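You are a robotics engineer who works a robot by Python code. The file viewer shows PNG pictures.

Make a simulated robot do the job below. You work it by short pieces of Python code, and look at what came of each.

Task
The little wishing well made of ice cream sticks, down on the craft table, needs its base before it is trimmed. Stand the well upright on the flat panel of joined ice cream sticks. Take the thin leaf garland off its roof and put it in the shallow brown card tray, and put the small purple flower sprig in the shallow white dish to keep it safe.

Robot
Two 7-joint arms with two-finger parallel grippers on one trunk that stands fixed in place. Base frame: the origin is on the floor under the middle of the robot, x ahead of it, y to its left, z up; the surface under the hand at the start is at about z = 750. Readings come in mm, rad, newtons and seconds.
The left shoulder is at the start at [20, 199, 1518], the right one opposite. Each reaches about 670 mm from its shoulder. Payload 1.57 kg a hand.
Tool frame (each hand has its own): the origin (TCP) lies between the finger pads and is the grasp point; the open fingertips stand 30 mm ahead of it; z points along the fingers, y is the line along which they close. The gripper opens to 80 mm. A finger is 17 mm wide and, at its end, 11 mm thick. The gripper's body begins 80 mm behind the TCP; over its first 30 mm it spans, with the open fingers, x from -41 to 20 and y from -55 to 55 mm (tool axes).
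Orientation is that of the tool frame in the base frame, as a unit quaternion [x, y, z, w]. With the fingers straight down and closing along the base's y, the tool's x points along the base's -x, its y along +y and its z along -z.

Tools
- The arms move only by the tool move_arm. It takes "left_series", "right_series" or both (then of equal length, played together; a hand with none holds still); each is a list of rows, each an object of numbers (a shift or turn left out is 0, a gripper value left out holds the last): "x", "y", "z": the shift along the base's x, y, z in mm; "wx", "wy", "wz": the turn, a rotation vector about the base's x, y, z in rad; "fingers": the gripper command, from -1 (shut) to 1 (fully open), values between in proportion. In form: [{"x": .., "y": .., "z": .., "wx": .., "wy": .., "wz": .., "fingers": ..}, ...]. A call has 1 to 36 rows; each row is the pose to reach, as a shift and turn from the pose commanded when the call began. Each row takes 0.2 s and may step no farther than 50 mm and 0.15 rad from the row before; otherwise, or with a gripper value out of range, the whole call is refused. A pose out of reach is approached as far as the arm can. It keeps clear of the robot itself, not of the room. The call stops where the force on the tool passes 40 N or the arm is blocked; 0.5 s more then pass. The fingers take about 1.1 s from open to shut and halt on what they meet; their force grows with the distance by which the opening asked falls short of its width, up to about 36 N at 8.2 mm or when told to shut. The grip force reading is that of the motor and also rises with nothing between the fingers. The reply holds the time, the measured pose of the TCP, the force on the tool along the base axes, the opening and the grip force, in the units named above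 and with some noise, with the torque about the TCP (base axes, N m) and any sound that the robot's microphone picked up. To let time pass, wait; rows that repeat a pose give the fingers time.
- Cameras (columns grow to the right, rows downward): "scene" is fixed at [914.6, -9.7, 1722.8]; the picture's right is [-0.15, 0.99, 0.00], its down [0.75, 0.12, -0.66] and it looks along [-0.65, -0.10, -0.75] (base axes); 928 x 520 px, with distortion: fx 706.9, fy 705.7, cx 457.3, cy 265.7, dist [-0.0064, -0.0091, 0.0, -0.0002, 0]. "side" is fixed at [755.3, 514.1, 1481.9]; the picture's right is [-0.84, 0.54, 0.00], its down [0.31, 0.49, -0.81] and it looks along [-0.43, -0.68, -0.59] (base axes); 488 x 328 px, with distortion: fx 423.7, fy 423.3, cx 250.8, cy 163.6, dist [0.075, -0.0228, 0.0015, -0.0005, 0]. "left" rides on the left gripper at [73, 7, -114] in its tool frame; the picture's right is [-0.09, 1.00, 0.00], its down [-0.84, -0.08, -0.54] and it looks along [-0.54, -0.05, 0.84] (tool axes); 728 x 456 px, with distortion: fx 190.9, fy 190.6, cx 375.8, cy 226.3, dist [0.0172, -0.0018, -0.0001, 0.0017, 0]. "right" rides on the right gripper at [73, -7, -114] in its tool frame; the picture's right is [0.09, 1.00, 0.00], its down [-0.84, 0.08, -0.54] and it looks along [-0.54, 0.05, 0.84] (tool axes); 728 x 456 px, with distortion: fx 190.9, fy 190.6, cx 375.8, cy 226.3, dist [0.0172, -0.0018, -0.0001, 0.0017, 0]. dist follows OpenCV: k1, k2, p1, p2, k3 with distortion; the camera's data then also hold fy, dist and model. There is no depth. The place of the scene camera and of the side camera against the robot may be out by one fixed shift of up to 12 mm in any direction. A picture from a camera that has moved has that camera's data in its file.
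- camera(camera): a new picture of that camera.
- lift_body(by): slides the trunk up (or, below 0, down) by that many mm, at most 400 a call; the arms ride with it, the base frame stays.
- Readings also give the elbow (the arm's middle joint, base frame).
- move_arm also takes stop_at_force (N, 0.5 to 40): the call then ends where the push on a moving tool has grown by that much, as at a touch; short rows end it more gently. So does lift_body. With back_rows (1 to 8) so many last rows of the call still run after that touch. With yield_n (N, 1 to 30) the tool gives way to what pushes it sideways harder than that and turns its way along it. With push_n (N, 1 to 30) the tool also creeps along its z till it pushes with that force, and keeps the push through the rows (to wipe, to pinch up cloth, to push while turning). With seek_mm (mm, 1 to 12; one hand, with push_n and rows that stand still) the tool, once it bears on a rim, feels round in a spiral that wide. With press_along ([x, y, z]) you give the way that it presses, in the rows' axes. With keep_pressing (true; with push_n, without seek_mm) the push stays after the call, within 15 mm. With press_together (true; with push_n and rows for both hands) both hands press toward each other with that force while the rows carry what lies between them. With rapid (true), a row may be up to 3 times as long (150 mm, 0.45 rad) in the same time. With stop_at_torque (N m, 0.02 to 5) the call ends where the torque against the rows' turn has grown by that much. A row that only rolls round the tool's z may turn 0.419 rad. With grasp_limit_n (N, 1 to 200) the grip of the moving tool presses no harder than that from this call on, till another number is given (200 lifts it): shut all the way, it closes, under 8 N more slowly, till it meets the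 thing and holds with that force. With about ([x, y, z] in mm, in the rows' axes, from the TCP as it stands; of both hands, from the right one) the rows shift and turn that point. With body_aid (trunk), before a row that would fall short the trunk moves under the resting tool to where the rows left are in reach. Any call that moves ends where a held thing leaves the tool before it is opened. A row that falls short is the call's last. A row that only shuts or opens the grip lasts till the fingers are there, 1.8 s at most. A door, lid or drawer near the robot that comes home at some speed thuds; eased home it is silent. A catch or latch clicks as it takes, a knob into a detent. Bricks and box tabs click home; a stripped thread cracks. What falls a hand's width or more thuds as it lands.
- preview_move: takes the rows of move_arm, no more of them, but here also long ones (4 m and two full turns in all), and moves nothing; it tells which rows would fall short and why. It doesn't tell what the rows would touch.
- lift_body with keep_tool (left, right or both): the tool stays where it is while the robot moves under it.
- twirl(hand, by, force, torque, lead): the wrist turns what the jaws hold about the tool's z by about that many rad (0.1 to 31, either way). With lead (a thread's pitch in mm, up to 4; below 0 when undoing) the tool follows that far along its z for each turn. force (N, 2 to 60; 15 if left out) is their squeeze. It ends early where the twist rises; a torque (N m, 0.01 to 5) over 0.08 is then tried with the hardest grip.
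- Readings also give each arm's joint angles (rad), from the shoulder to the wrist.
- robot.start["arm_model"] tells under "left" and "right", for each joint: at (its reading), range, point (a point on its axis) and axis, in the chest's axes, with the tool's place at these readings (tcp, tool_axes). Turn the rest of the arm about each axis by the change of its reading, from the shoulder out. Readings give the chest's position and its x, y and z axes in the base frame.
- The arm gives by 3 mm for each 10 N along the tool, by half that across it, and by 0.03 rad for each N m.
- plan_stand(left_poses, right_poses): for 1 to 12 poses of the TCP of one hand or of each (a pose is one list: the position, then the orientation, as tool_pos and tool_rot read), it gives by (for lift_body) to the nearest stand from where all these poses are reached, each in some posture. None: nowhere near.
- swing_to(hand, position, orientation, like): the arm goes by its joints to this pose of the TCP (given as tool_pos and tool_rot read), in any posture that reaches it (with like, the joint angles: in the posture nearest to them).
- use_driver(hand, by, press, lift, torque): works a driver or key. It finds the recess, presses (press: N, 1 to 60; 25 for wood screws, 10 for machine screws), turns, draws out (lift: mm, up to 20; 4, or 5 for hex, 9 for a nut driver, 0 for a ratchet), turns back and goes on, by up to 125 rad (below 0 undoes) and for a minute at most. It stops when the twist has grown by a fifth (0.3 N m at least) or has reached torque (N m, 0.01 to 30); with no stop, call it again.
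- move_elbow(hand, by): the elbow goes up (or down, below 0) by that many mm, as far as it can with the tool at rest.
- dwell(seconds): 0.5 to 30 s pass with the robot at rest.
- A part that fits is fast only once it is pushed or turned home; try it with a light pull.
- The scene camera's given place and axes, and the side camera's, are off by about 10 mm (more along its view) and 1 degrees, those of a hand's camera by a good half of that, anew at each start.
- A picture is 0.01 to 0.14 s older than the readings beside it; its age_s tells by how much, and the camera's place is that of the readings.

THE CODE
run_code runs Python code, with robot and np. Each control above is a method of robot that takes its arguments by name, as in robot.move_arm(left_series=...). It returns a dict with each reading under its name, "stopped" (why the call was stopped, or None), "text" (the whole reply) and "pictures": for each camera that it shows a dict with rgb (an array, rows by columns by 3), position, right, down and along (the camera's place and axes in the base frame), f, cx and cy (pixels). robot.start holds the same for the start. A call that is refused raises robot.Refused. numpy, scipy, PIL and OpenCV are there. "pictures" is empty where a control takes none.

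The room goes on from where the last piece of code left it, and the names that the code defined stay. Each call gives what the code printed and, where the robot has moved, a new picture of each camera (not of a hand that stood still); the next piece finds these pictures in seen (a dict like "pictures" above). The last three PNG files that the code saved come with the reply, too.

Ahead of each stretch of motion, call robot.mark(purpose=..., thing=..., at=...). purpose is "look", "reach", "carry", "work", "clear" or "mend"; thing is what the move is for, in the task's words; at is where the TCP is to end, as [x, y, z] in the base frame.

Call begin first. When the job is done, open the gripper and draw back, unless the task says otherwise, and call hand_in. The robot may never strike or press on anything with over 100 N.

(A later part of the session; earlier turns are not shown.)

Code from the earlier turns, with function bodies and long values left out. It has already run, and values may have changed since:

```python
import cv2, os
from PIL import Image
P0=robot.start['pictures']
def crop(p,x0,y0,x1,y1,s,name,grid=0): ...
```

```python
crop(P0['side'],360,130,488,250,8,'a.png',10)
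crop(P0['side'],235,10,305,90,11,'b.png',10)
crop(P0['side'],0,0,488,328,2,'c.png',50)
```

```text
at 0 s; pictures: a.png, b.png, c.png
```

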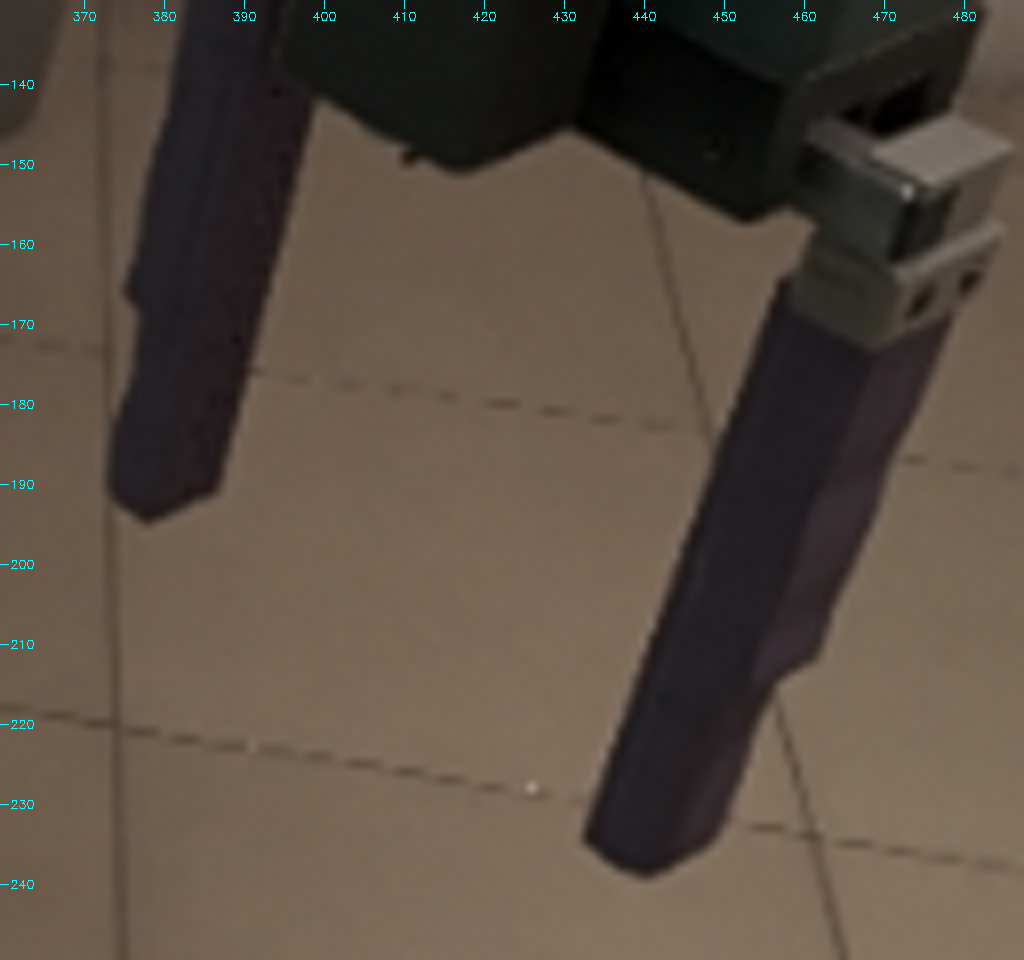

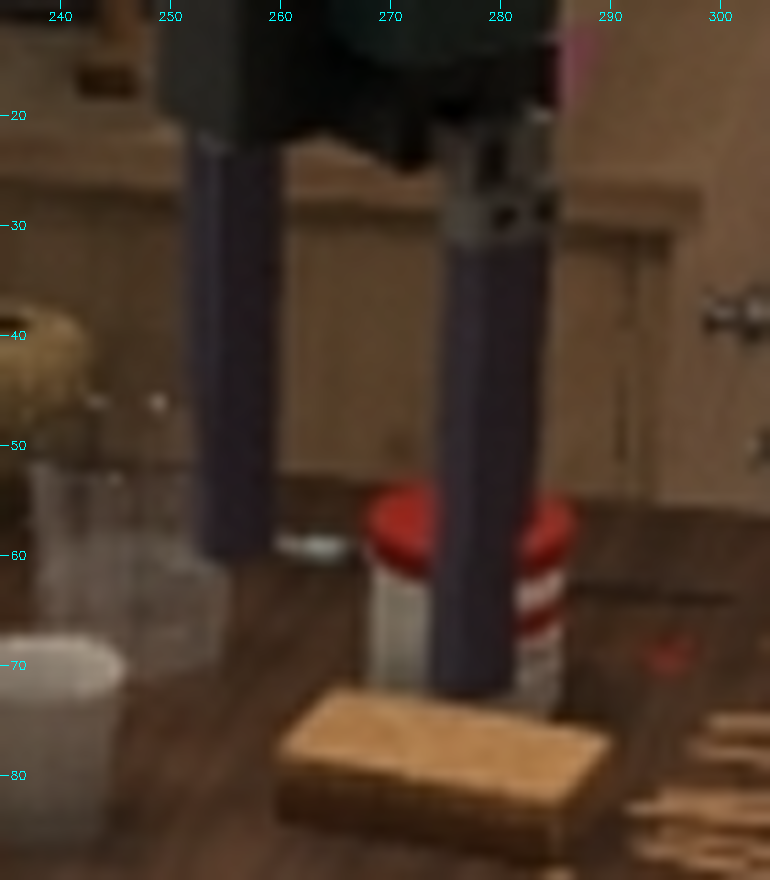

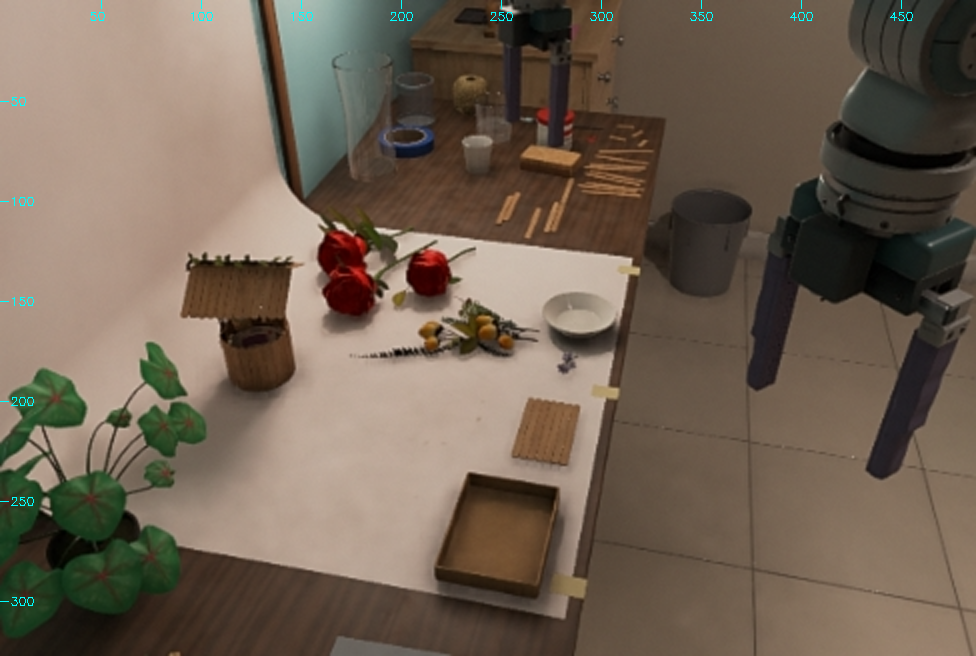

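```python
from scipy.spatial.transform import Rotation as Rot
from scipy.optimize import least_squares
np.set_printoptions(precision=1,suppress=True,linewidth=160)
def cam(p):
    R=np.array([p['right'],p['down'],p['along']]).T
    U,_,Vt=np.linalg.svd(R); R=U@Vt
    return dict(R=R,t=np.array(p['position'],float),K=np.array([[p['f'],0,p['cx']],[0,p['fy'],p['cy']],[0,0,1.]]),d=np.array(p['dist'],float),rgb=p['rgb'])
def corr(c,x):
    c=dict(c); c['t']=c['t']+c['R']@x[:3]; c['R']=c['R']@Rot.from_rotvec(x[3:6]).as_matrix(); return c
def proj(c,X):
    X=np.atleast_2d(np.array(X,float)); Y=(X-c['t'])@c['R']
    x=Y[:,0]/Y[:,2]; y=Y[:,1]/Y[:,2]; r2=x*x+y*y; k1,k2,p1,p2,k3=c['d']
    f=1+k1*r2+k2*r2*r2+k3*r2**3
    xd=x*f+2*p1*x*y+p2*(r2+2*x*x); yd=y*f+p1*(r2+2*y*y)+2*p2*x*y
    return np.stack([c['K'][0,0]*xd+c['K'][0,2],c['K'][1,1]*yd+c['K'][1,2]],1)
def ray(c,uv):
    q=cv2.undistortPointsIter(np.array(uv,float).reshape(1,1,2),c['K'],c['d'],None,None,(3,100,1e-10))[0,0]
    v=c['R']@np.array([q[0],q[1],1]); return v/np.linalg.norm(v)
def onz(c,uv,z):
    v=ray(c,uv); return c['t']+v*(z-c['t'][2])/v[2]
def tri(obs):
    A=np.zeros((3,3)); b=np.zeros(3)
    for c,uv in obs:
        v=ray(c,uv); M=np.eye(3)-np.outer(v,v); A+=M; b+=M@c['t']
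    X=np.linalg.solve(A,b)
    r=least_squares(lambda X:np.concatenate([proj(c,X)[0]-uv for c,uv in obs]),X)
    return r.x, r.fun
def px(x0,y0,s): return lambda X,Y: np.array([x0+X/s-0.5,y0+Y/s-0.5])
S=px(400,290,5); S2=px(340,180,3); D=px(200,120,6); L=px(80,0,5); Rr=px(330,30,5)
obs={
'pA':dict(scene=S(316,196),side=D(541,494),left=L(415,306),right=Rr(531,609)),
'pB':dict(scene=S(146,294),side=D(384,472),left=L(385,463),right=Rr(409,704)),
'pC':dict(scene=S(352,538),side=D(334,652),left=L(664,650),right=Rr(524,860)),
'pD':dict(scene=S(518,427),side=D(504,677),left=L(708,522),right=Rr(639,781)),
't2if':dict(scene=S(258,95),side=D(580,434),left=L(275,166),right=Rr(496,501)),
't2in':dict(scene=S(296,137),side=D(574,469),left=L(350,222),right=Rr(520,545)),
't2of':dict(scene=S(338,47),side=D(659,443),left=L(286,69),right=Rr(566,444)),
't2on':dict(scene=S(378,91),side=D(655,479),left=L(364,127),right=Rr(591,490)),
'TA':dict(scene=S(629,519),side=D(478,741),left=L(806,617)),
'TB':dict(scene=S(350,703),side=D(204,697),left=L(733,797)),
'TC':dict(scene=S(636,1068),side=D(104,981),left=L(992,962)),
'TD':dict(scene=S(926,853),side=D(417,1035),left=L(1089,803)),
'tpn':dict(scene=S(1037,869),side=D(497,1135),left=L(1151,776),right=Rr(843,1005)),
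'tpf':dict(scene=S2(62,41),side=D(697,54)),
'tstain':dict(scene=S(95,495),side=D(236,538),left=L(501,656),right=Rr(376,838)),
't3of':dict(scene=S(955,711),side=D(562,1015),left=L(1073,680),right=Rr(836,933)),
't3on':dict(scene=S(1008,769),side=D(553,1075),left=L(1117,715),right=Rr(852,960)),
't3in':dict(scene=S(922,833),side=D(451,1059),left=L(1088,767),right=Rr(795,990)),
't1if':dict(scene=S2(58,79),side=D(657,76)),
't1in':dict(scene=S2(76,97),side=D(653,99)),
't1of':dict(scene=S2(103,55),side=D(720,82)),
't1on':dict(scene=S2(121,74),side=D(718,106)),
}
WS=px(110,360,6); WD=px(70,110,9); WL=px(30,180,7); WR=px(280,220,10)
obs.update({
'eave_far':dict(scene=WS(485,882),side=WD(183,440),left=WL(668,577)),
'eave_near':dict(scene=WS(972,475),side=WD(652,445),left=WL(618,337),right=WR(612,572)),
'ridge_far':dict(scene=WS(250,598),side=WD(230,212),left=WL(335,578)),
'ridge_near':dict(scene=WS(752,218),side=WD(684,212),left=WL(232,317)),
'eave2_near':dict(scene=WS(618,118),side=WD(738,200),left=WL(103,175)),
})
rt=np.array(robot.start['right_tool_pos']); lt=np.array(robot.start['left_tool_pos'])
F1=px(300,90,8);F2=px(770,200,7);F3=px(360,130,8);F4=px(235,10,11)
known=[('scene',rt+[8,-40,-30],F1(290,672)),('scene',rt+[8,40,-30],F1(746,720)),
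('scene',lt+[8,-40,-30],F2(173,704)),('scene',lt+[8,40,-30],F2(735,772)),('scene',lt+[-8,40,-30],F2(710,692)),
('side',lt+[8,-40,-30],F3(148,524)),('side',lt+[-8,-40,-30],F3(218,490)),('side',lt+[8,40,-30],F3(583,838)),
('side',rt+[8,-40,-30],F4(222,562)),('side',rt+[8,50,-30],F4(455,697))]
names=['scene','side','left','right']; C0={k:cam(P0[k]) for k in names}
keys=list(obs)
X0=np.array([tri([(C0[k],uv) for k,uv in obs[n].items()])[0] for n in keys])
def res(x):
    cs={k:corr(C0[k],x[6*i:6*i+6]) for i,k in enumerate(names)}
    zt=x[24]; X=x[25:].reshape(-1,3); r=[]
    for n,Xi in zip(keys,X):
        for k,uv in obs[n].items(): r+=list((proj(cs[k],Xi)[0]-uv)/(0.5 if n[0] in 'tpT' else 1.0))
        if n[0]=='t': r.append((Xi[2]-zt)/0.5)
    for k,Xi,uv in known: r+=list((proj(cs[k],Xi)[0]-uv)/1.0)
    for i,k in enumerate(names):
        s=1 if i<2 else 0.55
        r+=list(x[6*i:6*i+3]/(10*s)); r+=list(x[6*i+3:6*i+6]/(0.015*s))
    r.append((zt-750)/5)
    return np.array(r)
sol=least_squares(res,np.r_[np.zeros(24),750,X0.ravel()],loss='soft_l1',x_scale='jac')
x=sol.x; CORR={k:x[6*i:6*i+6] for i,k in enumerate(names)}
for k in names: print(k,CORR[k][:3],np.degrees(CORR[k][3:]))
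print('zt',x[24],'rms',np.sqrt(np.mean(sol.fun**2)))
CS={k:corr(C0[k],CORR[k]) for k in names}
PT=dict(zip(keys,x[25:].reshape(-1,3)))
for n in keys: print(n,PT[n],[ (proj(CS[k],PT[n])[0]-uv) for k,uv in obs[n].items()])
for k,Xi,uv in known: print(k,proj(CS[k],Xi)[0]-uv)
```

```text
scene [-10.2  -0.3  -9.7] [-0.1 -0.8 -0.1]
side [ -7.2   6.7 -10.5] [ 0.2  0.2 -0.1]
left [-5.7  5.7  7.7] [-0.1  0.3 -0.3]
right [-5.1  1.3 -7.7] [-0.1  0.  -0.2]
zt 750.3658221500226 rms 0.4933759039077
pA [ 227.7 -134.5  754. ] [array([-0. ,  0.1]), array([0. , 0.2]), array([-0.2, -0. ]), array([0.1, 0.1])]
pB [ 276.7 -183.5  754.8] [array([0.1, 0.2]), array([ 0.2, -0.2]), array([-0.1,  0.2]), array([-0.1, -0.2])]
pC [ 355.9 -102.7  753.5] [array([-0.3, -0.1]), array([ 0. , -0.2]), array([0.6, 0. ]), array([0.1, 0. ])]
pD [306.6 -55.5 752.5] [array([0.2, 0. ]), array([-0.4, -0. ]), array([ 0. , -0.5]), array([-0.1,  0.2])]
t2if [ 184.5 -162.   750.4] [array([-0. , -0.4]), array([ 0.2, -0. ]), array([0.2, 0.2]), array([-0.1, -0.1])]
t2in [ 201.3 -145.6  750.2] [array([0.1, 0.1]), array([-0.1, -0.3]), array([-0.2,  0.1]), array([ 0.2, -0. ])]
t2of [ 160.  -137.5  750.5] [array([0. , 0.1]), array([-0.2,  0.3]), array([ 0.1, -0.2]), array([-0.2, -0.1])]
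t2on [ 176.6 -120.5  750.3] [array([ 0.2, -0.1]), array([-0.3, -0. ]), array([-0.1, -0. ]), array([0.1, 0.1])]
TA [347.  -17.  772.9] [array([-0., -0.]), array([-0.1, -0.1]), array([ 0.1, -0. ])]
TB [422.  -93.  771.3] [array([-0.1, -0.1]), array([0.2, 0.1]), array([0.1, 0.2])]
TC [519.4   3.  769.8] [array([ 0.1, -0.1]), array([-0.2,  0.2]), array([-0.2, -0. ])]
TD [440.7  79.6 767.2] [array([-0. , -0.2]), array([0.2, 1.2]), array([-1.4,  0.5])]
tpn [432.4 113.6 750.4] [array([-0.2, -0.1]), array([-0.2,  0.2]), array([ 0.1, -0.1]), array([ 0.2, -0.1])]
tpf [ -74.4 -392.9  750.4] [array([-0.1,  0.1]), array([ 0.2, -0.1])]
tstain [ 352.1 -185.8  750.4] [array([0. , 0.1]), array([ 0. , -0.2]), array([ 0.1, -0.1]), array([-0.1, -0. ])]
t3of [384.7  87.4 750.5] [array([-0.3, -0. ]), array([0. , 0.3]), array([0.1, 0. ]), array([ 0.1, -0.1])]
t3on [401.7 104.4 750.4] [array([0. , 0.2]), array([-0. , -0.1]), array([ 0. , -0.2]), array([ 0., -0.])]
t3in [426.3  80.4 750.2] [array([0.3, 0.1]), array([ 0.3, -0.4]), array([-0.4,  0.3]), array([-0.2,  0.2])]
t1if [ -39.2 -386.2  750.4] [array([ 0. , -0.1]), array([-0.2,  0.1])]
t1in [ -24.1 -370.1  750.3] [array([0.1, 0.1]), array([-0. , -0.2])]
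t1of [ -65.5 -362.4  750.4] [array([-0.1,  0.1]), array([0.2, 0.1])]
t1on [ -49.6 -345.9  750.3] [array([0.1, 0.1]), array([ 0. , -0.3])]
eave_far [ 638.7 -406.   886.8] [array([-0.2, -0.5]), array([-0. , -0.1]), array([0.9, 0.2])]
eave_near [ 534.1 -338.6  885.2] [array([-0.3, -0.8]), array([-0.2,  0.1]), array([ 0.8, -0. ]), array([-0. ,  0.3])]
ridge_far [ 602.  -462.8  918.6] [array([0.1, 0.7]), array([ 0.5, -0.5]), array([-0.3, -0.2])]
ridge_near [ 499.3 -393.3  919.3] [array([ 0.1, -0.1]), array([-0.4,  0.2]), array([-0.1, -0.1])]
eave2_near [ 463.2 -449.   885. ] [array([0.1, 1.3]), array([ 0.7, -0.5]), array([-0.4, -0.1])]
scene [-0.2 -0.4]
scene [-0.6 -0.4]
scene [1.6 0.6]
scene [-0.3  0.2]
scene [ 0.  -0.1]
side [0.4 0. ]
side [0.6 0. ]
side [-0.9 -0.8]
side [-0.4  0.4]
side [-0.3  1. ]
at 0 s; pictures: none, as the robot has not moved
```

```python
def overlay(c,x0,y0,x1,y1,s,lines,name=None,gain=1.0,gamma=1.0):
    im=np.ascontiguousarray(c['rgb'][y0:y1,x0:x1]).astype(float)/255
    im=(np.clip(im*gain,0,1)**gamma*255).astype(np.uint8)
    im=cv2.resize(im,None,fx=s,fy=s,interpolation=cv2.INTER_CUBIC)
    for ln in lines:
        uv=(proj(c,ln)-[x0,y0]+0.5)*s
        if len(uv)==1: cv2.circle(im,tuple(int(a) for a in uv[0]),3,(0,255,255),1)
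        else: cv2.polylines(im,[np.int32(uv*16)],False,(0,255,255),1,cv2.LINE_AA,4)
    if name: Image.fromarray(im).save(name)
    return im
def circ(cx,cy,z,r):
    a=np.linspace(0,2*np.pi,73); return np.stack([cx+r*np.cos(a),cy+r*np.sin(a),z+0*a],1)
wc=(PT['ridge_far']+PT['ridge_near'])/2; print(wc)
lines=[circ(wc[0],wc[1],750.5,42),circ(wc[0],wc[1],820,42)]
overlay(CS['scene'],110,360,300,520,6,lines,'a.png',gamma=0.7)
overlay(CS['side'],70,110,170,210,9,lines,'b.png',gamma=0.6)
overlay(CS['left'],30,180,180,285,7,lines,'c.png',gamma=0.6)
```

```text
[ 550.7 -428.1  918.9]
at 0 s; pictures: a.png, b.png, c.png
```

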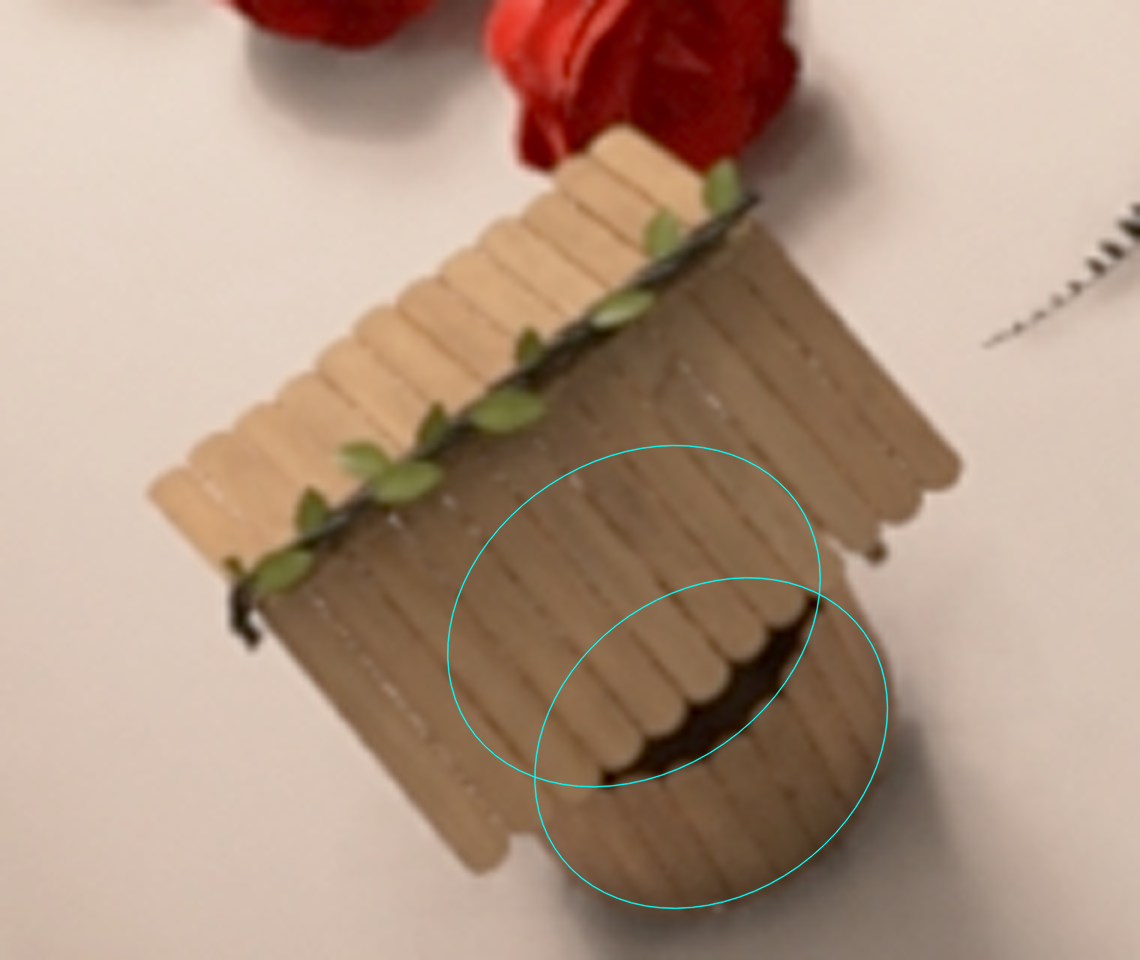

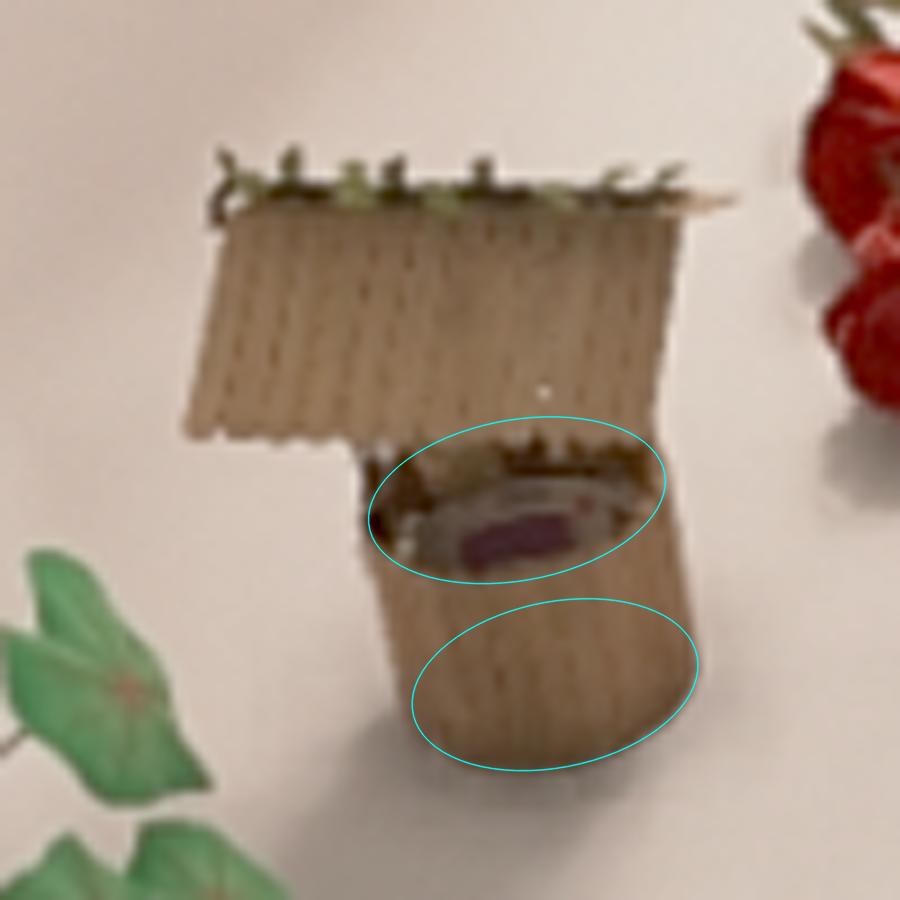

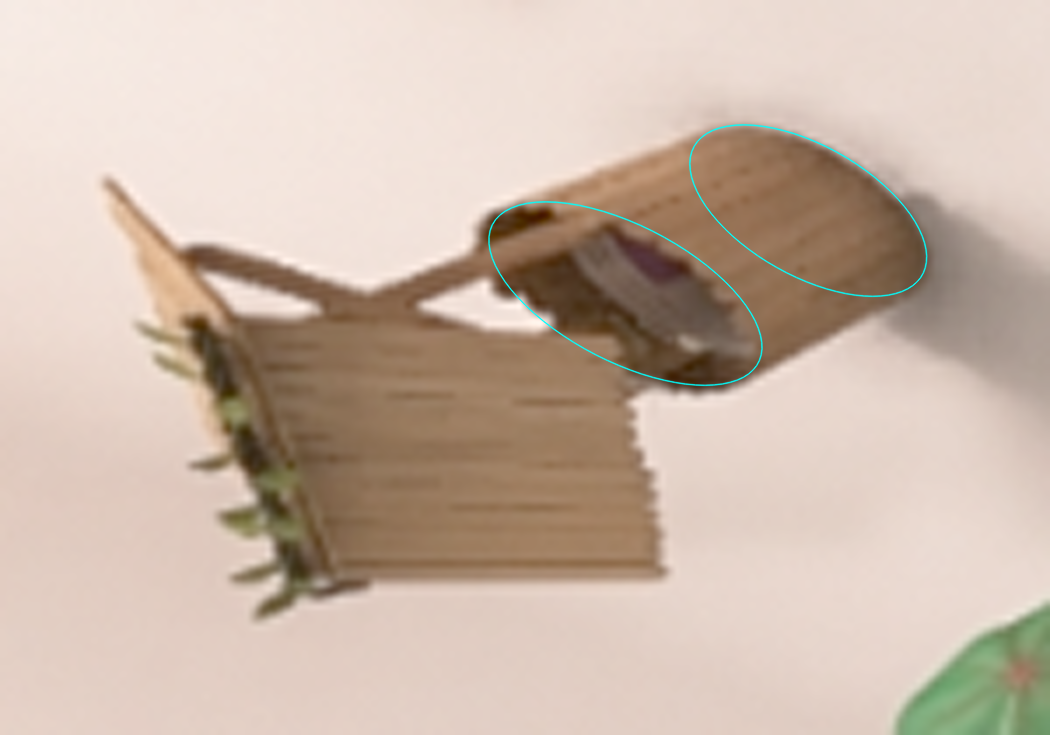

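```python
u=PT['ridge_far']-PT['ridge_near']+PT['eave_far']-PT['eave_near']; u[2]=0; u/=np.linalg.norm(u); v=np.array([-u[1],u[0],0]); print(u.round(3).tolist(),np.degrees(np.arctan2(u[1],u[0])))
def onplane(c,uv,p0,n):
    r=ray(c,uv); return c['t']+r*((p0-c['t'])@n)/(r@n)
def wl(X): return np.array([(X-wc)@u,(X-wc)@v,X[2]])
for uu in (-41,-44):
  for nm,q in dict(beam_end=(190,250),beam_lo=(370,293),beam_lo2=(420,305),beam_hi=(322,312),post_a=(478,252),post_b=(492,274),post_c=(600,227),beam3=(485,328)).items():
    print(uu,nm,wl(onplane(CS['left'],WL(*q),wc+uu*u,u)))
  print('scene knob',wl(onplane(CS['scene'],WS(876,553),wc+uu*u,u)))
  for q in [(370,525),(420,515),(490,567),(430,565)]: print('r',wl(onplane(CS['right'],WR(*q),wc+uu*u,u)))
for nm,o in dict(rose1=dict(scene=(217,367),side=(174,145),right=(284,202),left=(50,157)),rose2=dict(scene=(255,308),side=(214,136),right=(283,153)),
  berry=dict(scene=(369,320),side=(252.5,170),right=(368,151.5),left=(89.5,75)),berry2=dict(scene=(324,362),side=(215,171),right=(345,187),left=(104,127)),
  spr_end=dict(scene=(419,295.5),right=(403.6,118),left=(97,23.3)),spr_head=dict(scene=(423.5,311.5),right=(407.5,136.5),left=(117.5,47),side=(281.3,183.3)),
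  spr_b=dict(scene=(414.5,301),right=(400.7,124.5),left=(99.5,33)),spr_c=dict(scene=(425,304),right=(409.3,128.5),left=(111,36)),
  g_near=dict(scene=WS(758,198),left=WL(192,322),side=WD(683,196)),g_hook=dict(scene=WS(252,640),left=WL(366,583),side=WD(218,224))).items():
    print(nm,*tri([(CS[k],np.array(q)) for k,q in o.items()]))
pc=np.mean([PT[k] for k in ('pA','pB','pC','pD')],0); tc=np.mean([PT[k] for k in ('TA','TB','TC','TD')],0); print('panel',pc,'tray',tc)
dc,_=tri([(CS['scene'],S2(152,253)),(CS['side'],D(538,220)),(CS['right'],Rr(242,277))]); print('dish',dc,_)
lines=[circ(dc[0],dc[1],dc[2],53),circ(dc[0],dc[1],754,32)]
overlay(CS['scene'],340,220,450,330,7,lines,'a.png'); overlay(CS['right'],330,30,430,150,7,lines,'b.png')
```

```text
[0.834, -0.551, 0.0] -33.438641117419664
-41 beam_end [-41.  -47.8 886.6]
-41 beam_lo [-41.   -7.8 882. ]
-41 beam_lo2 [-41.    3.9 880.7]
-41 beam_hi [-41.   -7.9 894. ]
-41 post_a [-41.   -6.9 853.5]
-41 post_b [-41.    3.5 860.4]
-41 post_c [-41.    2.6 826.6]
-41 beam3 [-41.   21.9 881.8]
scene knob [-41.   51.2 858.8]
r [-41.    6.8 886.9]
r [-41.   18.5 876.4]
r [-41.   41.  881.2]
r [-41.   25.1 889.7]
-44 beam_end [-44.  -44.9 888.7]
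-44 beam_lo [-44.   -5.  884.2]
-44 beam_lo2 [-44.    6.5 882.9]
-44 beam_hi [-44.   -5.1 896.2]
-44 post_a [-44.   -4.2 855.9]
-44 post_b [-44.    6.1 862.7]
-44 post_c [-44.    5.3 829.1]
-44 beam3 [-44.   24.5 884. ]
scene knob [-44.   39.4 837.9]
r [-44.    5.9 889.6]
r [-44.   17.5 879.2]
r [-44.   39.8 884. ]
r [-44.   24.1 892.4]
rose1 [ 383.3 -503.1  782.8] [ 0.3  0.2  1.1  0.  -0.9  0.1  0.1  0.7]
rose2 [ 260.5 -484.6  782.5] [ 0.4  0.   0.2  0.3 -0.7  0.3]
berry [ 240.5 -293.7  762.3] [ 0.1  0.1  0.2  0.4  0.1 -0.5 -0.4  0.6]
berry2 [ 333.1 -346.3  762. ] [-0.2 -0.7  0.3  0.6  0.1 -0.5  0.1  1. ]
spr_end [ 167.1 -222.2  751.3] [ 0.2  0.4 -0.  -0.1 -0.2  0. ]
spr_head [ 202.2 -207.2  755.2] [ 0.  -0.3 -0.   0.  -0.2  0.2 -0.   0.5]
spr_b [ 180.3 -227.2  752.6] [ 0.3 -0.1 -0.4  0.   0.   0.1]
spr_c [ 186.2 -207.1  754.6] [ 0.4  0.2 -0.4  0.1 -0.2 -0.1]
g_near [ 497.5 -391.3  926.8] [-0.3 -0.6  0.8  0.3  0.3 -0.4]
g_hook [ 608.3 -460.7  915.6] [-0.  -0.2  0.1  0.  -0.2  0.2]
panel [ 291.7 -119.1  753.7] tray [432.3  -6.8 770.3]
dish [ 117.  -284.6  770.4] [ 0.1 -0.2  0.4  0.3 -0.4  0.3]
at 0 s; pictures: a.png, b.png
```

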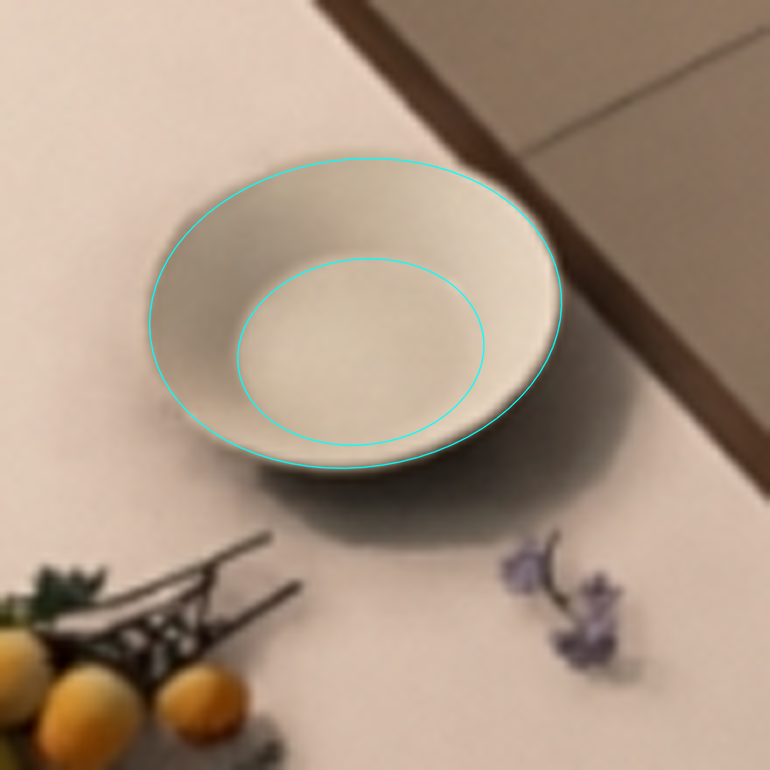

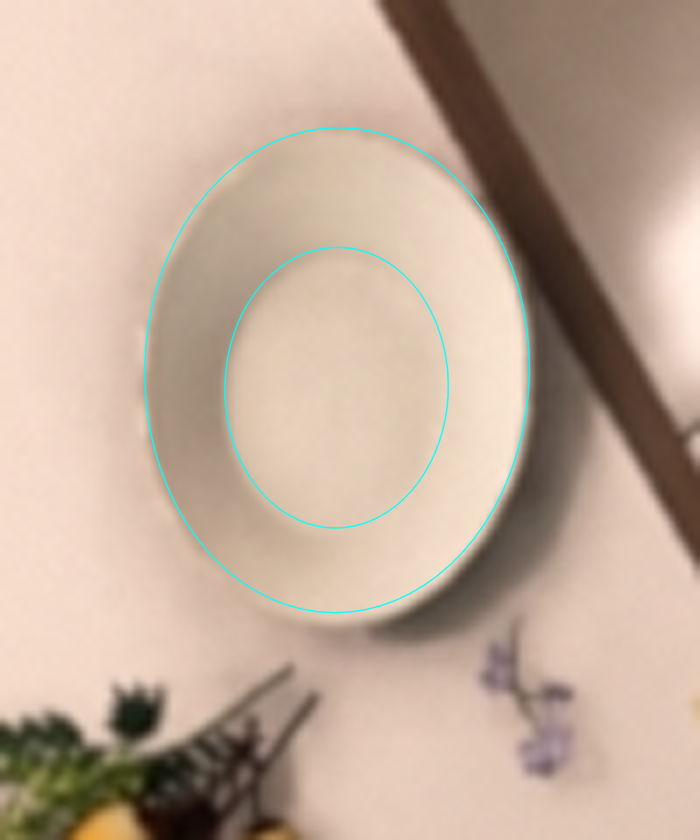

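```python
def Rhp(h,p,roll=0):
    h,p=np.radians([h,p]); z=np.array([np.cos(p)*np.cos(h),np.cos(p)*np.sin(h),-np.sin(p)]); y=np.array([-np.sin(h),np.cos(h),0]); 
    R=Rot.from_matrix(np.array([np.cross(y,z),y,z]).T)
    return Rot.from_rotvec(np.radians(roll)*np.array([np.cos(h),np.sin(h),0]))*R
def hd(h): return np.array([np.cos(np.radians(h)),np.sin(np.radians(h)),0])
def pose(p,R): return [float(a) for a in p]+[float(a) for a in R.as_quat()]
AM=robot.start['arm_model']['right']
def fk(q,chest):
    pts=[np.array(p,float) for p in AM['point']]+[np.array(AM['tcp'],float)]; ax=[np.array(a,float) for a in AM['axis']]; T=np.array(AM['tool_axes']).T
    for i in range(7):
        R=Rot.from_rotvec(ax[i]/np.linalg.norm(ax[i])*(q[i]-AM['at'][i])).as_matrix()
        for j in range(i+1,8): pts[j]=pts[i]+R@(pts[j]-pts[i])
        for j in range(i+1,7): ax[j]=R@ax[j]
        T=R@T
    return np.array(pts)+chest,Rot.from_matrix(T)
lo,hi=np.array(AM['range']).T
def ik(p,R,q0,cz):
    def f(q):
        P,T=fk(q,[0,0,cz]); return np.r_[P[7]-p,200*(T*R.inv()).as_rotvec(),3*(q-q0)]
    r=least_squares(f,np.clip(q0,lo+.06,hi-.06),bounds=(lo+.05,hi-.05)); return r.x,np.linalg.norm(r.fun[:6]),fk(r.x,[0,0,cz])[0][3]
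post=wc-43*u; post[2]=855
Rg=Rhp(-33.4,30); zg=Rg.apply([0,0,1])
seq=[('pre',post-95*zg,Rg),('grasp',post-8*zg,Rg),('lift',post-8*zg+[0,0,35],Rg)]
for h in (20,45):
    R=Rhp(h,30); p=pc-43*hd(h); p[2]=859; seq+=[('place%d'%h,p-8*R.apply([0,0,1]),R),('back',p-70*R.apply([0,0,1]),R)]
seq+=[('garl_up',np.r_[pc[:2],990],Rhp(45,90)),('garl',np.r_[pc[:2],955],Rhp(45,90)),('tray',np.r_[tc[:2],790]+[-12,1,0],Rhp(83,90,-25)),('sprig',np.array([187,-215,781.]),Rhp(25,90)),('dish',np.array([117,-285,790.]),Rhp(25,90))]
print(Rhp(83,90,-25).apply([0,0,1]).round(2).tolist())
for cz in (1240,1200):
    q=np.array(robot.start['right_joint angles'])
    for n,p,R in seq:
        q,e,el=ik(p,R,q,cz); print(cz,n,p,q.round(2).tolist(),round(e,1),el)
print(robot.plan_stand(right_poses=[pose(p,R) for n,p,R in seq])['text'])
```

```text
[0.42, -0.05, -0.91]
1240 pre [ 446.1 -359.1  902.5] [0.16, 0.5, -0.32, 1.56, -0.4, -0.96, 1.17] 0.2 [  78.3 -306.2 1032.6]
1240 grasp [ 509.  -400.6  859. ] [0.54, 0.38, -0.36, 0.75, -0.57, -0.52, 1.33] 0.2 [ 156.9 -278.1 1058.6]
1240 lift [ 509.  -400.6  894. ] [0.48, 0.46, -0.37, 1.03, -0.36, -0.69, 1.16] 0.1 [ 142.7 -296.7 1057.5]
1240 place20 [ 244.8 -136.1  863. ] [-0.6, 0.66, -0.55, 2.09, -0.88, -0.43, 1.21] 0.1 [ -71.8 -335.7 1064.6]
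1240 back [ 194.3 -154.5  894. ] [-0.95, 0.69, -0.36, 2.27, -1.09, -0.37, 1.33] 0.1 [-120.3 -345.  1110.1]
1240 place45 [ 256.4 -154.4  863. ] [-0.41, 0.98, -0.54, 1.94, -1.0, 0.06, 1.5] 0.1 [ -17.4 -389.8 1098.3]
1240 back [ 218.4 -192.3  894. ] [-0.9, 0.96, -0.04, 2.08, -0.92, 0.24, 1.38] 0.1 [ -71.6 -394.1 1133.2]
1240 garl_up [ 291.7 -119.1  990. ] [-0.99, 2.52, 0.59, 1.92, -0.92, 0.77, 2.95] 66.8 [ 201.2 -327.3 1332.6]
1240 garl [ 291.7 -119.1  955. ] [-1.1, 2.52, 0.58, 1.89, -0.98, 0.69, 2.95] 69.5 [ 210.3 -327.5 1311.8]
1240 tray [420.3  -5.8 790. ] [-1.1, 2.52, 0.51, 1.98, -1.8, 0.32, 2.95] 237.4 [ 210.  -328.7 1310.6]
1240 sprig [ 187. -215.  781.] [-1.1, 1.96, -0.0, 2.28, 0.67, -0.47, 1.0] 108.5 [ 112.6 -420.3 1257.5]
1240 dish [ 117. -285.  790.] [-0.49, 1.14, -0.53, 2.11, 0.56, -1.04, 0.41] 0.2 [ -12.6 -410.6 1130.4]
1200 pre [ 446.1 -359.1  902.5] [0.17, 0.55, -0.29, 1.72, -0.3, -1.1, 1.08] 0.1 [  79.8 -317.2  999.2]
1200 grasp [ 509.  -400.6  859. ] [0.47, 0.46, -0.34, 1.06, -0.35, -0.7, 1.12] 0.1 [ 140.9 -296.2 1016.1]
1200 lift [ 509.  -400.6  894. ] [0.46, 0.51, -0.33, 1.24, -0.24, -0.84, 1.02] 0.0 [ 136.  -309.2 1020.3]
1200 place20 [ 244.8 -136.1  863. ] [-0.61, 0.77, -0.56, 2.29, -0.73, -0.57, 1.1] 0.1 [ -66.3 -355.6 1039. ]
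1200 back [ 194.3 -154.5  894. ] [-1.02, 0.82, -0.35, 2.46, -0.97, -0.5, 1.25] 1.1 [-111.8 -367.6 1090. ]
1200 place45 [ 256.4 -154.4  863. ] [-0.4, 1.17, -0.59, 2.13, -0.72, -0.08, 1.36] 0.2 [  -1.1 -413.8 1093.7]
1200 back [ 218.4 -192.3  894. ] [-0.53, 1.58, -0.71, 2.26, -1.69, -0.44, 2.46] 0.4 [  30.1 -438.3 1178.2]
1200 garl_up [ 291.7 -119.1  990. ] [-0.83, 2.52, 0.57, 1.97, -0.84, 0.83, 2.95] 63.5 [ 184.  -327.6 1320.2]
1200 garl [ 291.7 -119.1  955. ] [-0.97, 2.52, 0.58, 1.93, -0.91, 0.78, 2.95] 66.5 [ 199.3 -327.4 1296.3]
1200 tray [420.3  -5.8 790. ] [-1.1, 2.52, 0.57, 1.98, -1.78, 0.37, 2.95] 209.7 [ 210.3 -327.6 1271.7]
1200 sprig [ 187. -215.  781.] [-1.1, 2.52, 0.01, 2.32, 0.62, -0.35, 1.56] 73.8 [ 204.9 -338.8 1264.3]
1200 dish [ 117. -285.  790.] [-0.52, 1.33, -0.5, 2.29, 0.61, -1.05, 0.56] 0.3 [   5.5 -428.4 1129. ]
by: None
at 0 s; pictures: scene, side
```

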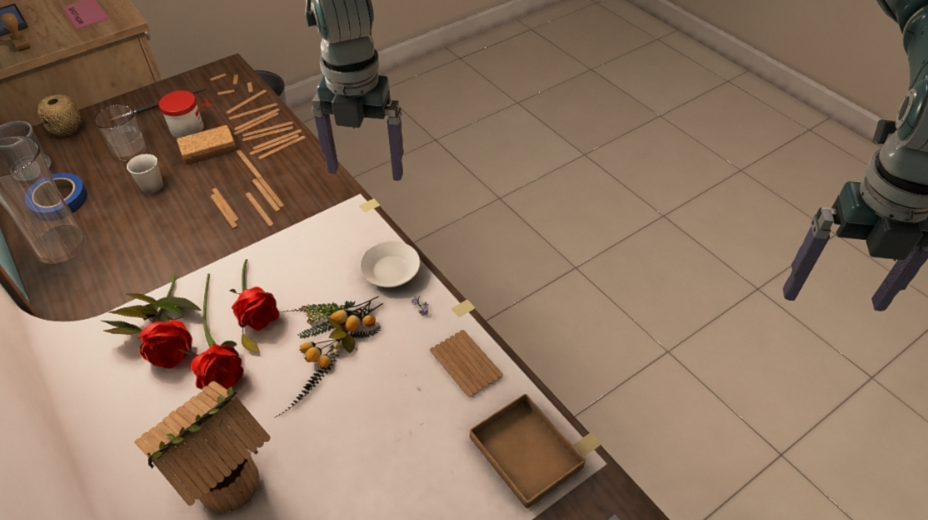

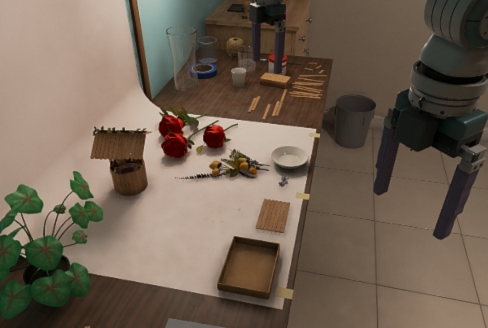

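```python
for n,p,R in seq: print(n,robot.plan_stand(right_poses=[pose(p,R)])['by'])
print(robot.plan_stand(right_poses=[pose(p,R) for n,p,R in seq[:5]])['by'])
qs=np.array(robot.start['right_joint angles'])
for cz in (1240,1200):
  for h in (0,10,20,45):
    for pit in (90,75,60):
        R=Rhp(h,pit); p=np.r_[pc[:2],925]-30*R.apply([0,0,1])
        q,e,el=ik(p,R,qs,cz); q2,e2,_=ik(p+[0,0,35],R,q,cz); print(cz,h,pit,q.round(2).tolist(),round(e,1),round(e2,1),el)
  for R,nm in ((Rhp(83,90,-25),'83r25'),(Rhp(83,90,-35),'83r35'),(Rhp(7,60),'7p60'),(Rhp(7,70),'7p70'),(Rhp(7,75),'7p75')):
        p=np.r_[tc[:2],760]-30*R.apply([0,0,1]); q,e,el=ik(p,R,qs,cz); print(cz,nm,q.round(2).tolist(),round(e,1),el, robot.plan_stand(right_poses=[pose(p,R)])['by'], robot.plan_stand(left_poses=[pose(p,R)])['by'])
```

```text
pre -300.0
grasp -500.0
lift -400.0
place20 -200.0
back -200.0
place45 -300.0
back -200.0
garl_up -100.0
garl -200.0
tray -500.0
sprig -200.0
dish -200.0
-300.0
1240 0 90 [0.77, 0.52, -0.93, 2.0, 0.99, -1.96, 1.13] 0.2 0.0 [ 183.  -300.3 1094.9]
1240 0 75 [0.57, 0.56, -0.9, 2.29, 0.64, -1.96, 1.16] 0.2 0.1 [ 150.  -307.7 1069.2]
1240 0 60 [0.11, 0.39, -0.71, 2.46, -0.0, -1.9, 0.8] 0.9 13.9 [  64.4 -273.7 1015.6]
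1240 10 90 [0.77, 0.52, -0.93, 2.0, 0.99, -1.96, 0.96] 0.2 0.0 [ 183.1 -300.3 1094.9]
1240 10 75 [0.48, 0.54, -0.78, 2.3, 0.62, -1.96, 0.89] 0.2 0.1 [ 135.8 -305.2 1057.8]
1240 10 60 [0.11, 0.47, -0.65, 2.46, 0.16, -1.81, 0.67] 6.2 19.6 [  64.8 -293.5 1023.3]
1240 20 90 [0.77, 0.52, -0.93, 2.0, 0.99, -1.96, 0.79] 0.2 0.0 [ 183.1 -300.3 1094.9]
1240 20 75 [0.4, 0.51, -0.67, 2.3, 0.61, -1.96, 0.64] 0.1 0.1 [ 124.2 -301.4 1048.8]
1240 20 60 [0.1, 0.57, -0.58, 2.46, 0.34, -1.69, 0.53] 6.9 20.3 [  63.  -315.9 1034.1]
1240 45 90 [0.77, 0.52, -0.93, 2.0, 0.99, -1.96, 0.35] 0.1 0.0 [ 183.1 -300.3 1094.9]
1240 45 75 [0.41, 0.58, -0.6, 2.26, 0.79, -1.86, 0.18] 0.1 0.0 [ 122.2 -317.1 1057. ]
1240 45 60 [0.1, 0.77, -0.45, 2.4, 0.75, -1.45, 0.11] 0.0 2.2 [  61.7 -357.7 1064.1]
1240 83r25 [0.72, -0.22, -1.06, 0.6, 0.14, -0.97, -0.48] 0.6 [ 179.6 -125.  1075.7] -500.0 -500.0
1240 83r35 [0.62, -0.15, -1.18, 0.76, -0.09, -0.97, -0.23] 0.4 [ 162.8 -139.  1055.8] -500.0 -400.0
1240 7p60 [0.5, -0.12, -0.79, 0.9, -0.08, -0.93, 0.73] 0.3 [ 148.  -151.3 1041.9] -400.0 -500.0
1240 7p70 [0.69, -0.22, -0.76, 0.61, 0.14, -0.97, 0.59] 0.5 [ 180.  -129.9 1074.1] -500.0 -500.0
1240 7p75 [0.84, -0.31, -0.73, 0.29, 0.24, -0.9, 0.5] 3.8 [ 198.1 -108.8 1105.5] -500.0 -500.0
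1200 0 90 [0.97, 0.57, -1.01, 2.04, 1.19, -1.96, 1.25] 0.2 0.0 [ 203.6 -309.4 1090.5]
1200 0 75 [0.85, 0.63, -1.02, 2.34, 0.9, -1.96, 1.36] 0.3 0.0 [ 184.7 -320.8 1073.8]
1200 0 60 [0.8, 0.62, -1.19, 2.46, 0.55, -1.96, 1.43] 15.3 21.7 [ 176.4 -318.5 1061.7]
1200 10 90 [0.97, 0.57, -1.01, 2.04, 1.19, -1.96, 1.08] 0.2 0.0 [ 203.6 -309.4 1090.5]
1200 10 75 [0.76, 0.63, -0.92, 2.35, 0.89, -1.96, 1.11] 0.2 0.0 [ 173.2 -323.1 1062.1]
1200 10 60 [0.49, 0.56, -0.82, 2.46, 0.47, -1.96, 0.95] 21.0 27.2 [ 135.7 -310.1 1020.6]
1200 20 90 [0.97, 0.57, -1.01, 2.04, 1.19, -1.96, 0.9] 0.2 0.0 [ 203.6 -309.4 1090.5]
1200 20 75 [0.68, 0.63, -0.81, 2.35, 0.89, -1.96, 0.87] 0.2 0.0 [ 162.9 -323.5 1051.8]
1200 20 60 [0.31, 0.51, -0.56, 2.46, 0.52, -1.91, 0.58] 21.7 27.9 [ 107.5 -303.9 1001.9]
1200 45 90 [0.97, 0.57, -1.01, 2.04, 1.19, -1.96, 0.47] 0.2 0.0 [ 203.6 -309.4 1090.5]
1200 45 75 [0.56, 0.6, -0.61, 2.31, 0.94, -1.96, 0.29] 0.1 0.0 [ 147.5 -320.9 1036.4]
1200 45 60 [0.23, 0.76, -0.4, 2.46, 0.89, -1.61, 0.17] 3.6 9.9 [  85.2 -356.3 1030. ]
1200 83r25 [0.72, -0.1, -1.08, 0.94, 0.19, -1.21, -0.46] 0.3 [ 184.1 -152.9 1030.1] -500.0 -500.0
1200 83r35 [0.63, -0.05, -1.18, 1.07, -0.03, -1.19, -0.28] 0.2 [ 168.1 -163.4 1013.7] -500.0 -400.0
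1200 7p60 [0.48, -0.06, -0.79, 1.16, -0.03, -1.13, 0.7] 0.2 [ 145.7 -165.1  997.6] -400.0 -500.0
1200 7p70 [0.64, -0.13, -0.76, 0.94, 0.15, -1.22, 0.6] 0.2 [ 175.5 -148.9 1023.2] -500.0 -500.0
1200 7p75 [0.74, -0.19, -0.74, 0.75, 0.23, -1.22, 0.55] 0.4 [ 190.9 -136.1 1042.6] -500.0 -500.0
at 0 s; pictures: scene, side
```

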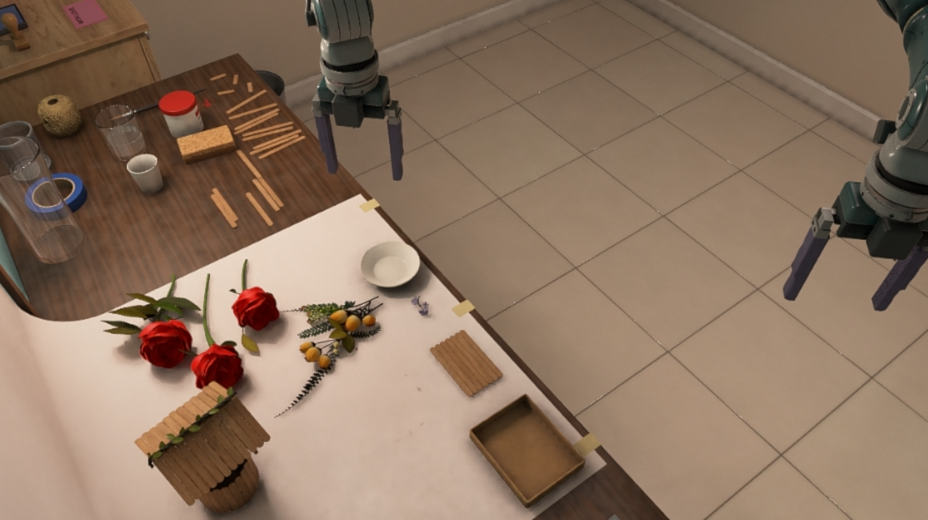

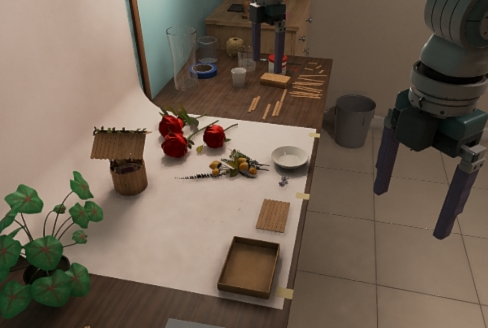

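```python
from scipy.spatial.transform import Slerp
from scipy.interpolate import CubicSpline, PchipInterpolator
last=robot.start
def cur(): return np.array(last['right_tool_pos'],float),Rot.from_quat(last['right_tool_rot'])
def fg(mm): return float(np.clip(-1+2*mm/80,-1,1))
def mkrows(wps,n,f0=None,f1=None,ease=True,fspan=(0,1)):
    p0,R0=cur()
    Ps=np.array([p0]+[np.array(w[0],float) for w in wps]); Rs=[R0]+[(w[1] if w[1] is not None else R0) for w in wps]
    d=[max(np.linalg.norm(Ps[i+1]-Ps[i]),300*(Rs[i+1]*Rs[i].inv()).magnitude(),1e-3) for i in range(len(wps))]
    s=np.r_[0,np.cumsum(d)]; s/=s[-1]
    sp=PchipInterpolator(s,Ps); sl=Slerp(s,Rot.concatenate(Rs))
    t=np.arange(1,n+1)/n; tt=(1-np.cos(np.pi*t))/2 if ease else t
    rows=[]
    for a,b in zip(tt,t):
        dp=sp(a)-p0; w=(sl(min(a,1))*R0.inv()).as_rotvec()
        r=dict(x=float(dp[0]),y=float(dp[1]),z=float(dp[2]),wx=float(w[0]),wy=float(w[1]),wz=float(w[2]))
        if f1 is not None: r['fingers']=fg(f0+(f1-f0)*np.clip((b-fspan[0])/(fspan[1]-fspan[0]),0,1))
        rows.append(r)
    return rows
def show(r):
    global last; last=r
    print('stopped',r['stopped'],'t',r['time'],'pos',r['right_tool_pos'],'rot',r['right_tool_rot'],'F',r['right_contact_force'],'T',r['right_torque'],'open',r['right_opening'],'gf',r['right_finger_force'],'q',r['right_joint angles'],'chest',r['chest position'],{k:r[k] for k in r if 'sound' in k or 'heard' in k})
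    return r
def go(rows,**kw): return show(robot.move_arm(right_series=rows,**kw))
pre=post-105*zg
rows=mkrows([(pre+[0,0,300],Rg)],14,80,34)
print(pre,robot.preview_move(right_series=rows)['text'])
```

```text
[ 438.9 -354.3  907.5] every row is in reach
at 0 s; pictures: scene, side
```

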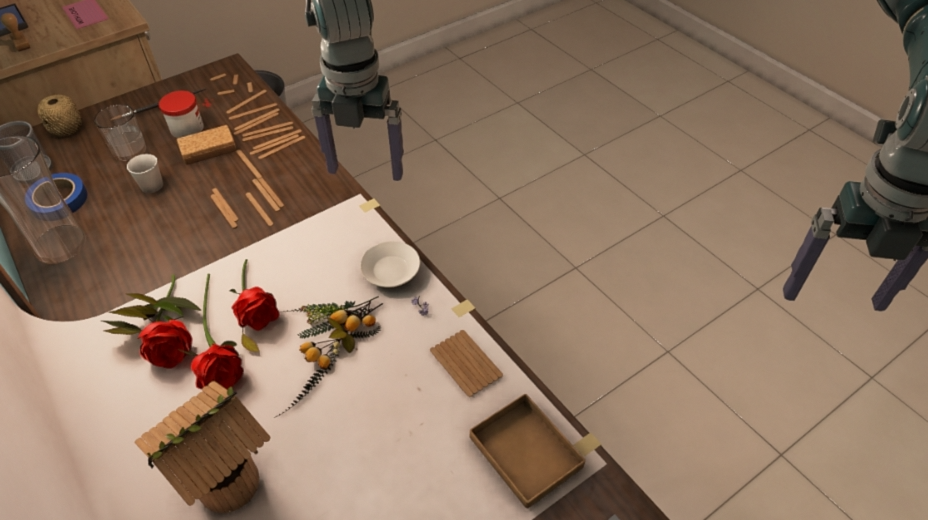

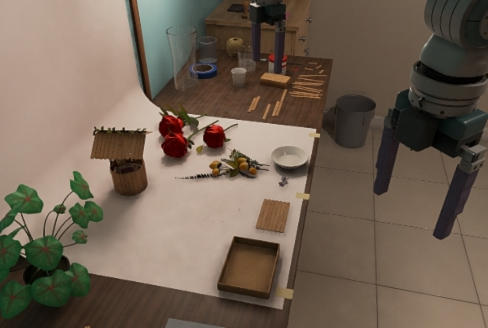

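```python
robot.mark(purpose='reach',thing='wishing well',at=[float(a) for a in post-8*zg])
LOG=[]
r=go(rows); LOG.append(r)
if not r['stopped'] and np.linalg.norm(cur()[0][:2]-pre[:2])<8:
    r=show(robot.lift_body(by=-300))
```

```text
stopped None t 3.4 pos [438.3, -354.5, 1207.5] rot [0.249, 0.83, -0.141, 0.478] F [0.0, -0.1, 0.0] T [0.01, 0.01, 0.03] open 34.8 gf 0.0 q [0.12, 0.49, -0.244, 1.717, -0.346, -1.061, 1.049] chest [-0.2, 0.5, 1517.5] {}
stopped None t 7.4 pos [438.6, -355.6, 908.9] rot [0.249, 0.831, -0.142, 0.477] F [-0.6, 0.6, -0.3] T [0.01, -0.03, 0.03] open 34.8 gf 0.0 q [0.124, 0.501, -0.253, 1.721, -0.34, -1.068, 1.056] chest [0.4, -0.9, 1216.1] {}
at 7 s; pictures: scene, right, left, side
```

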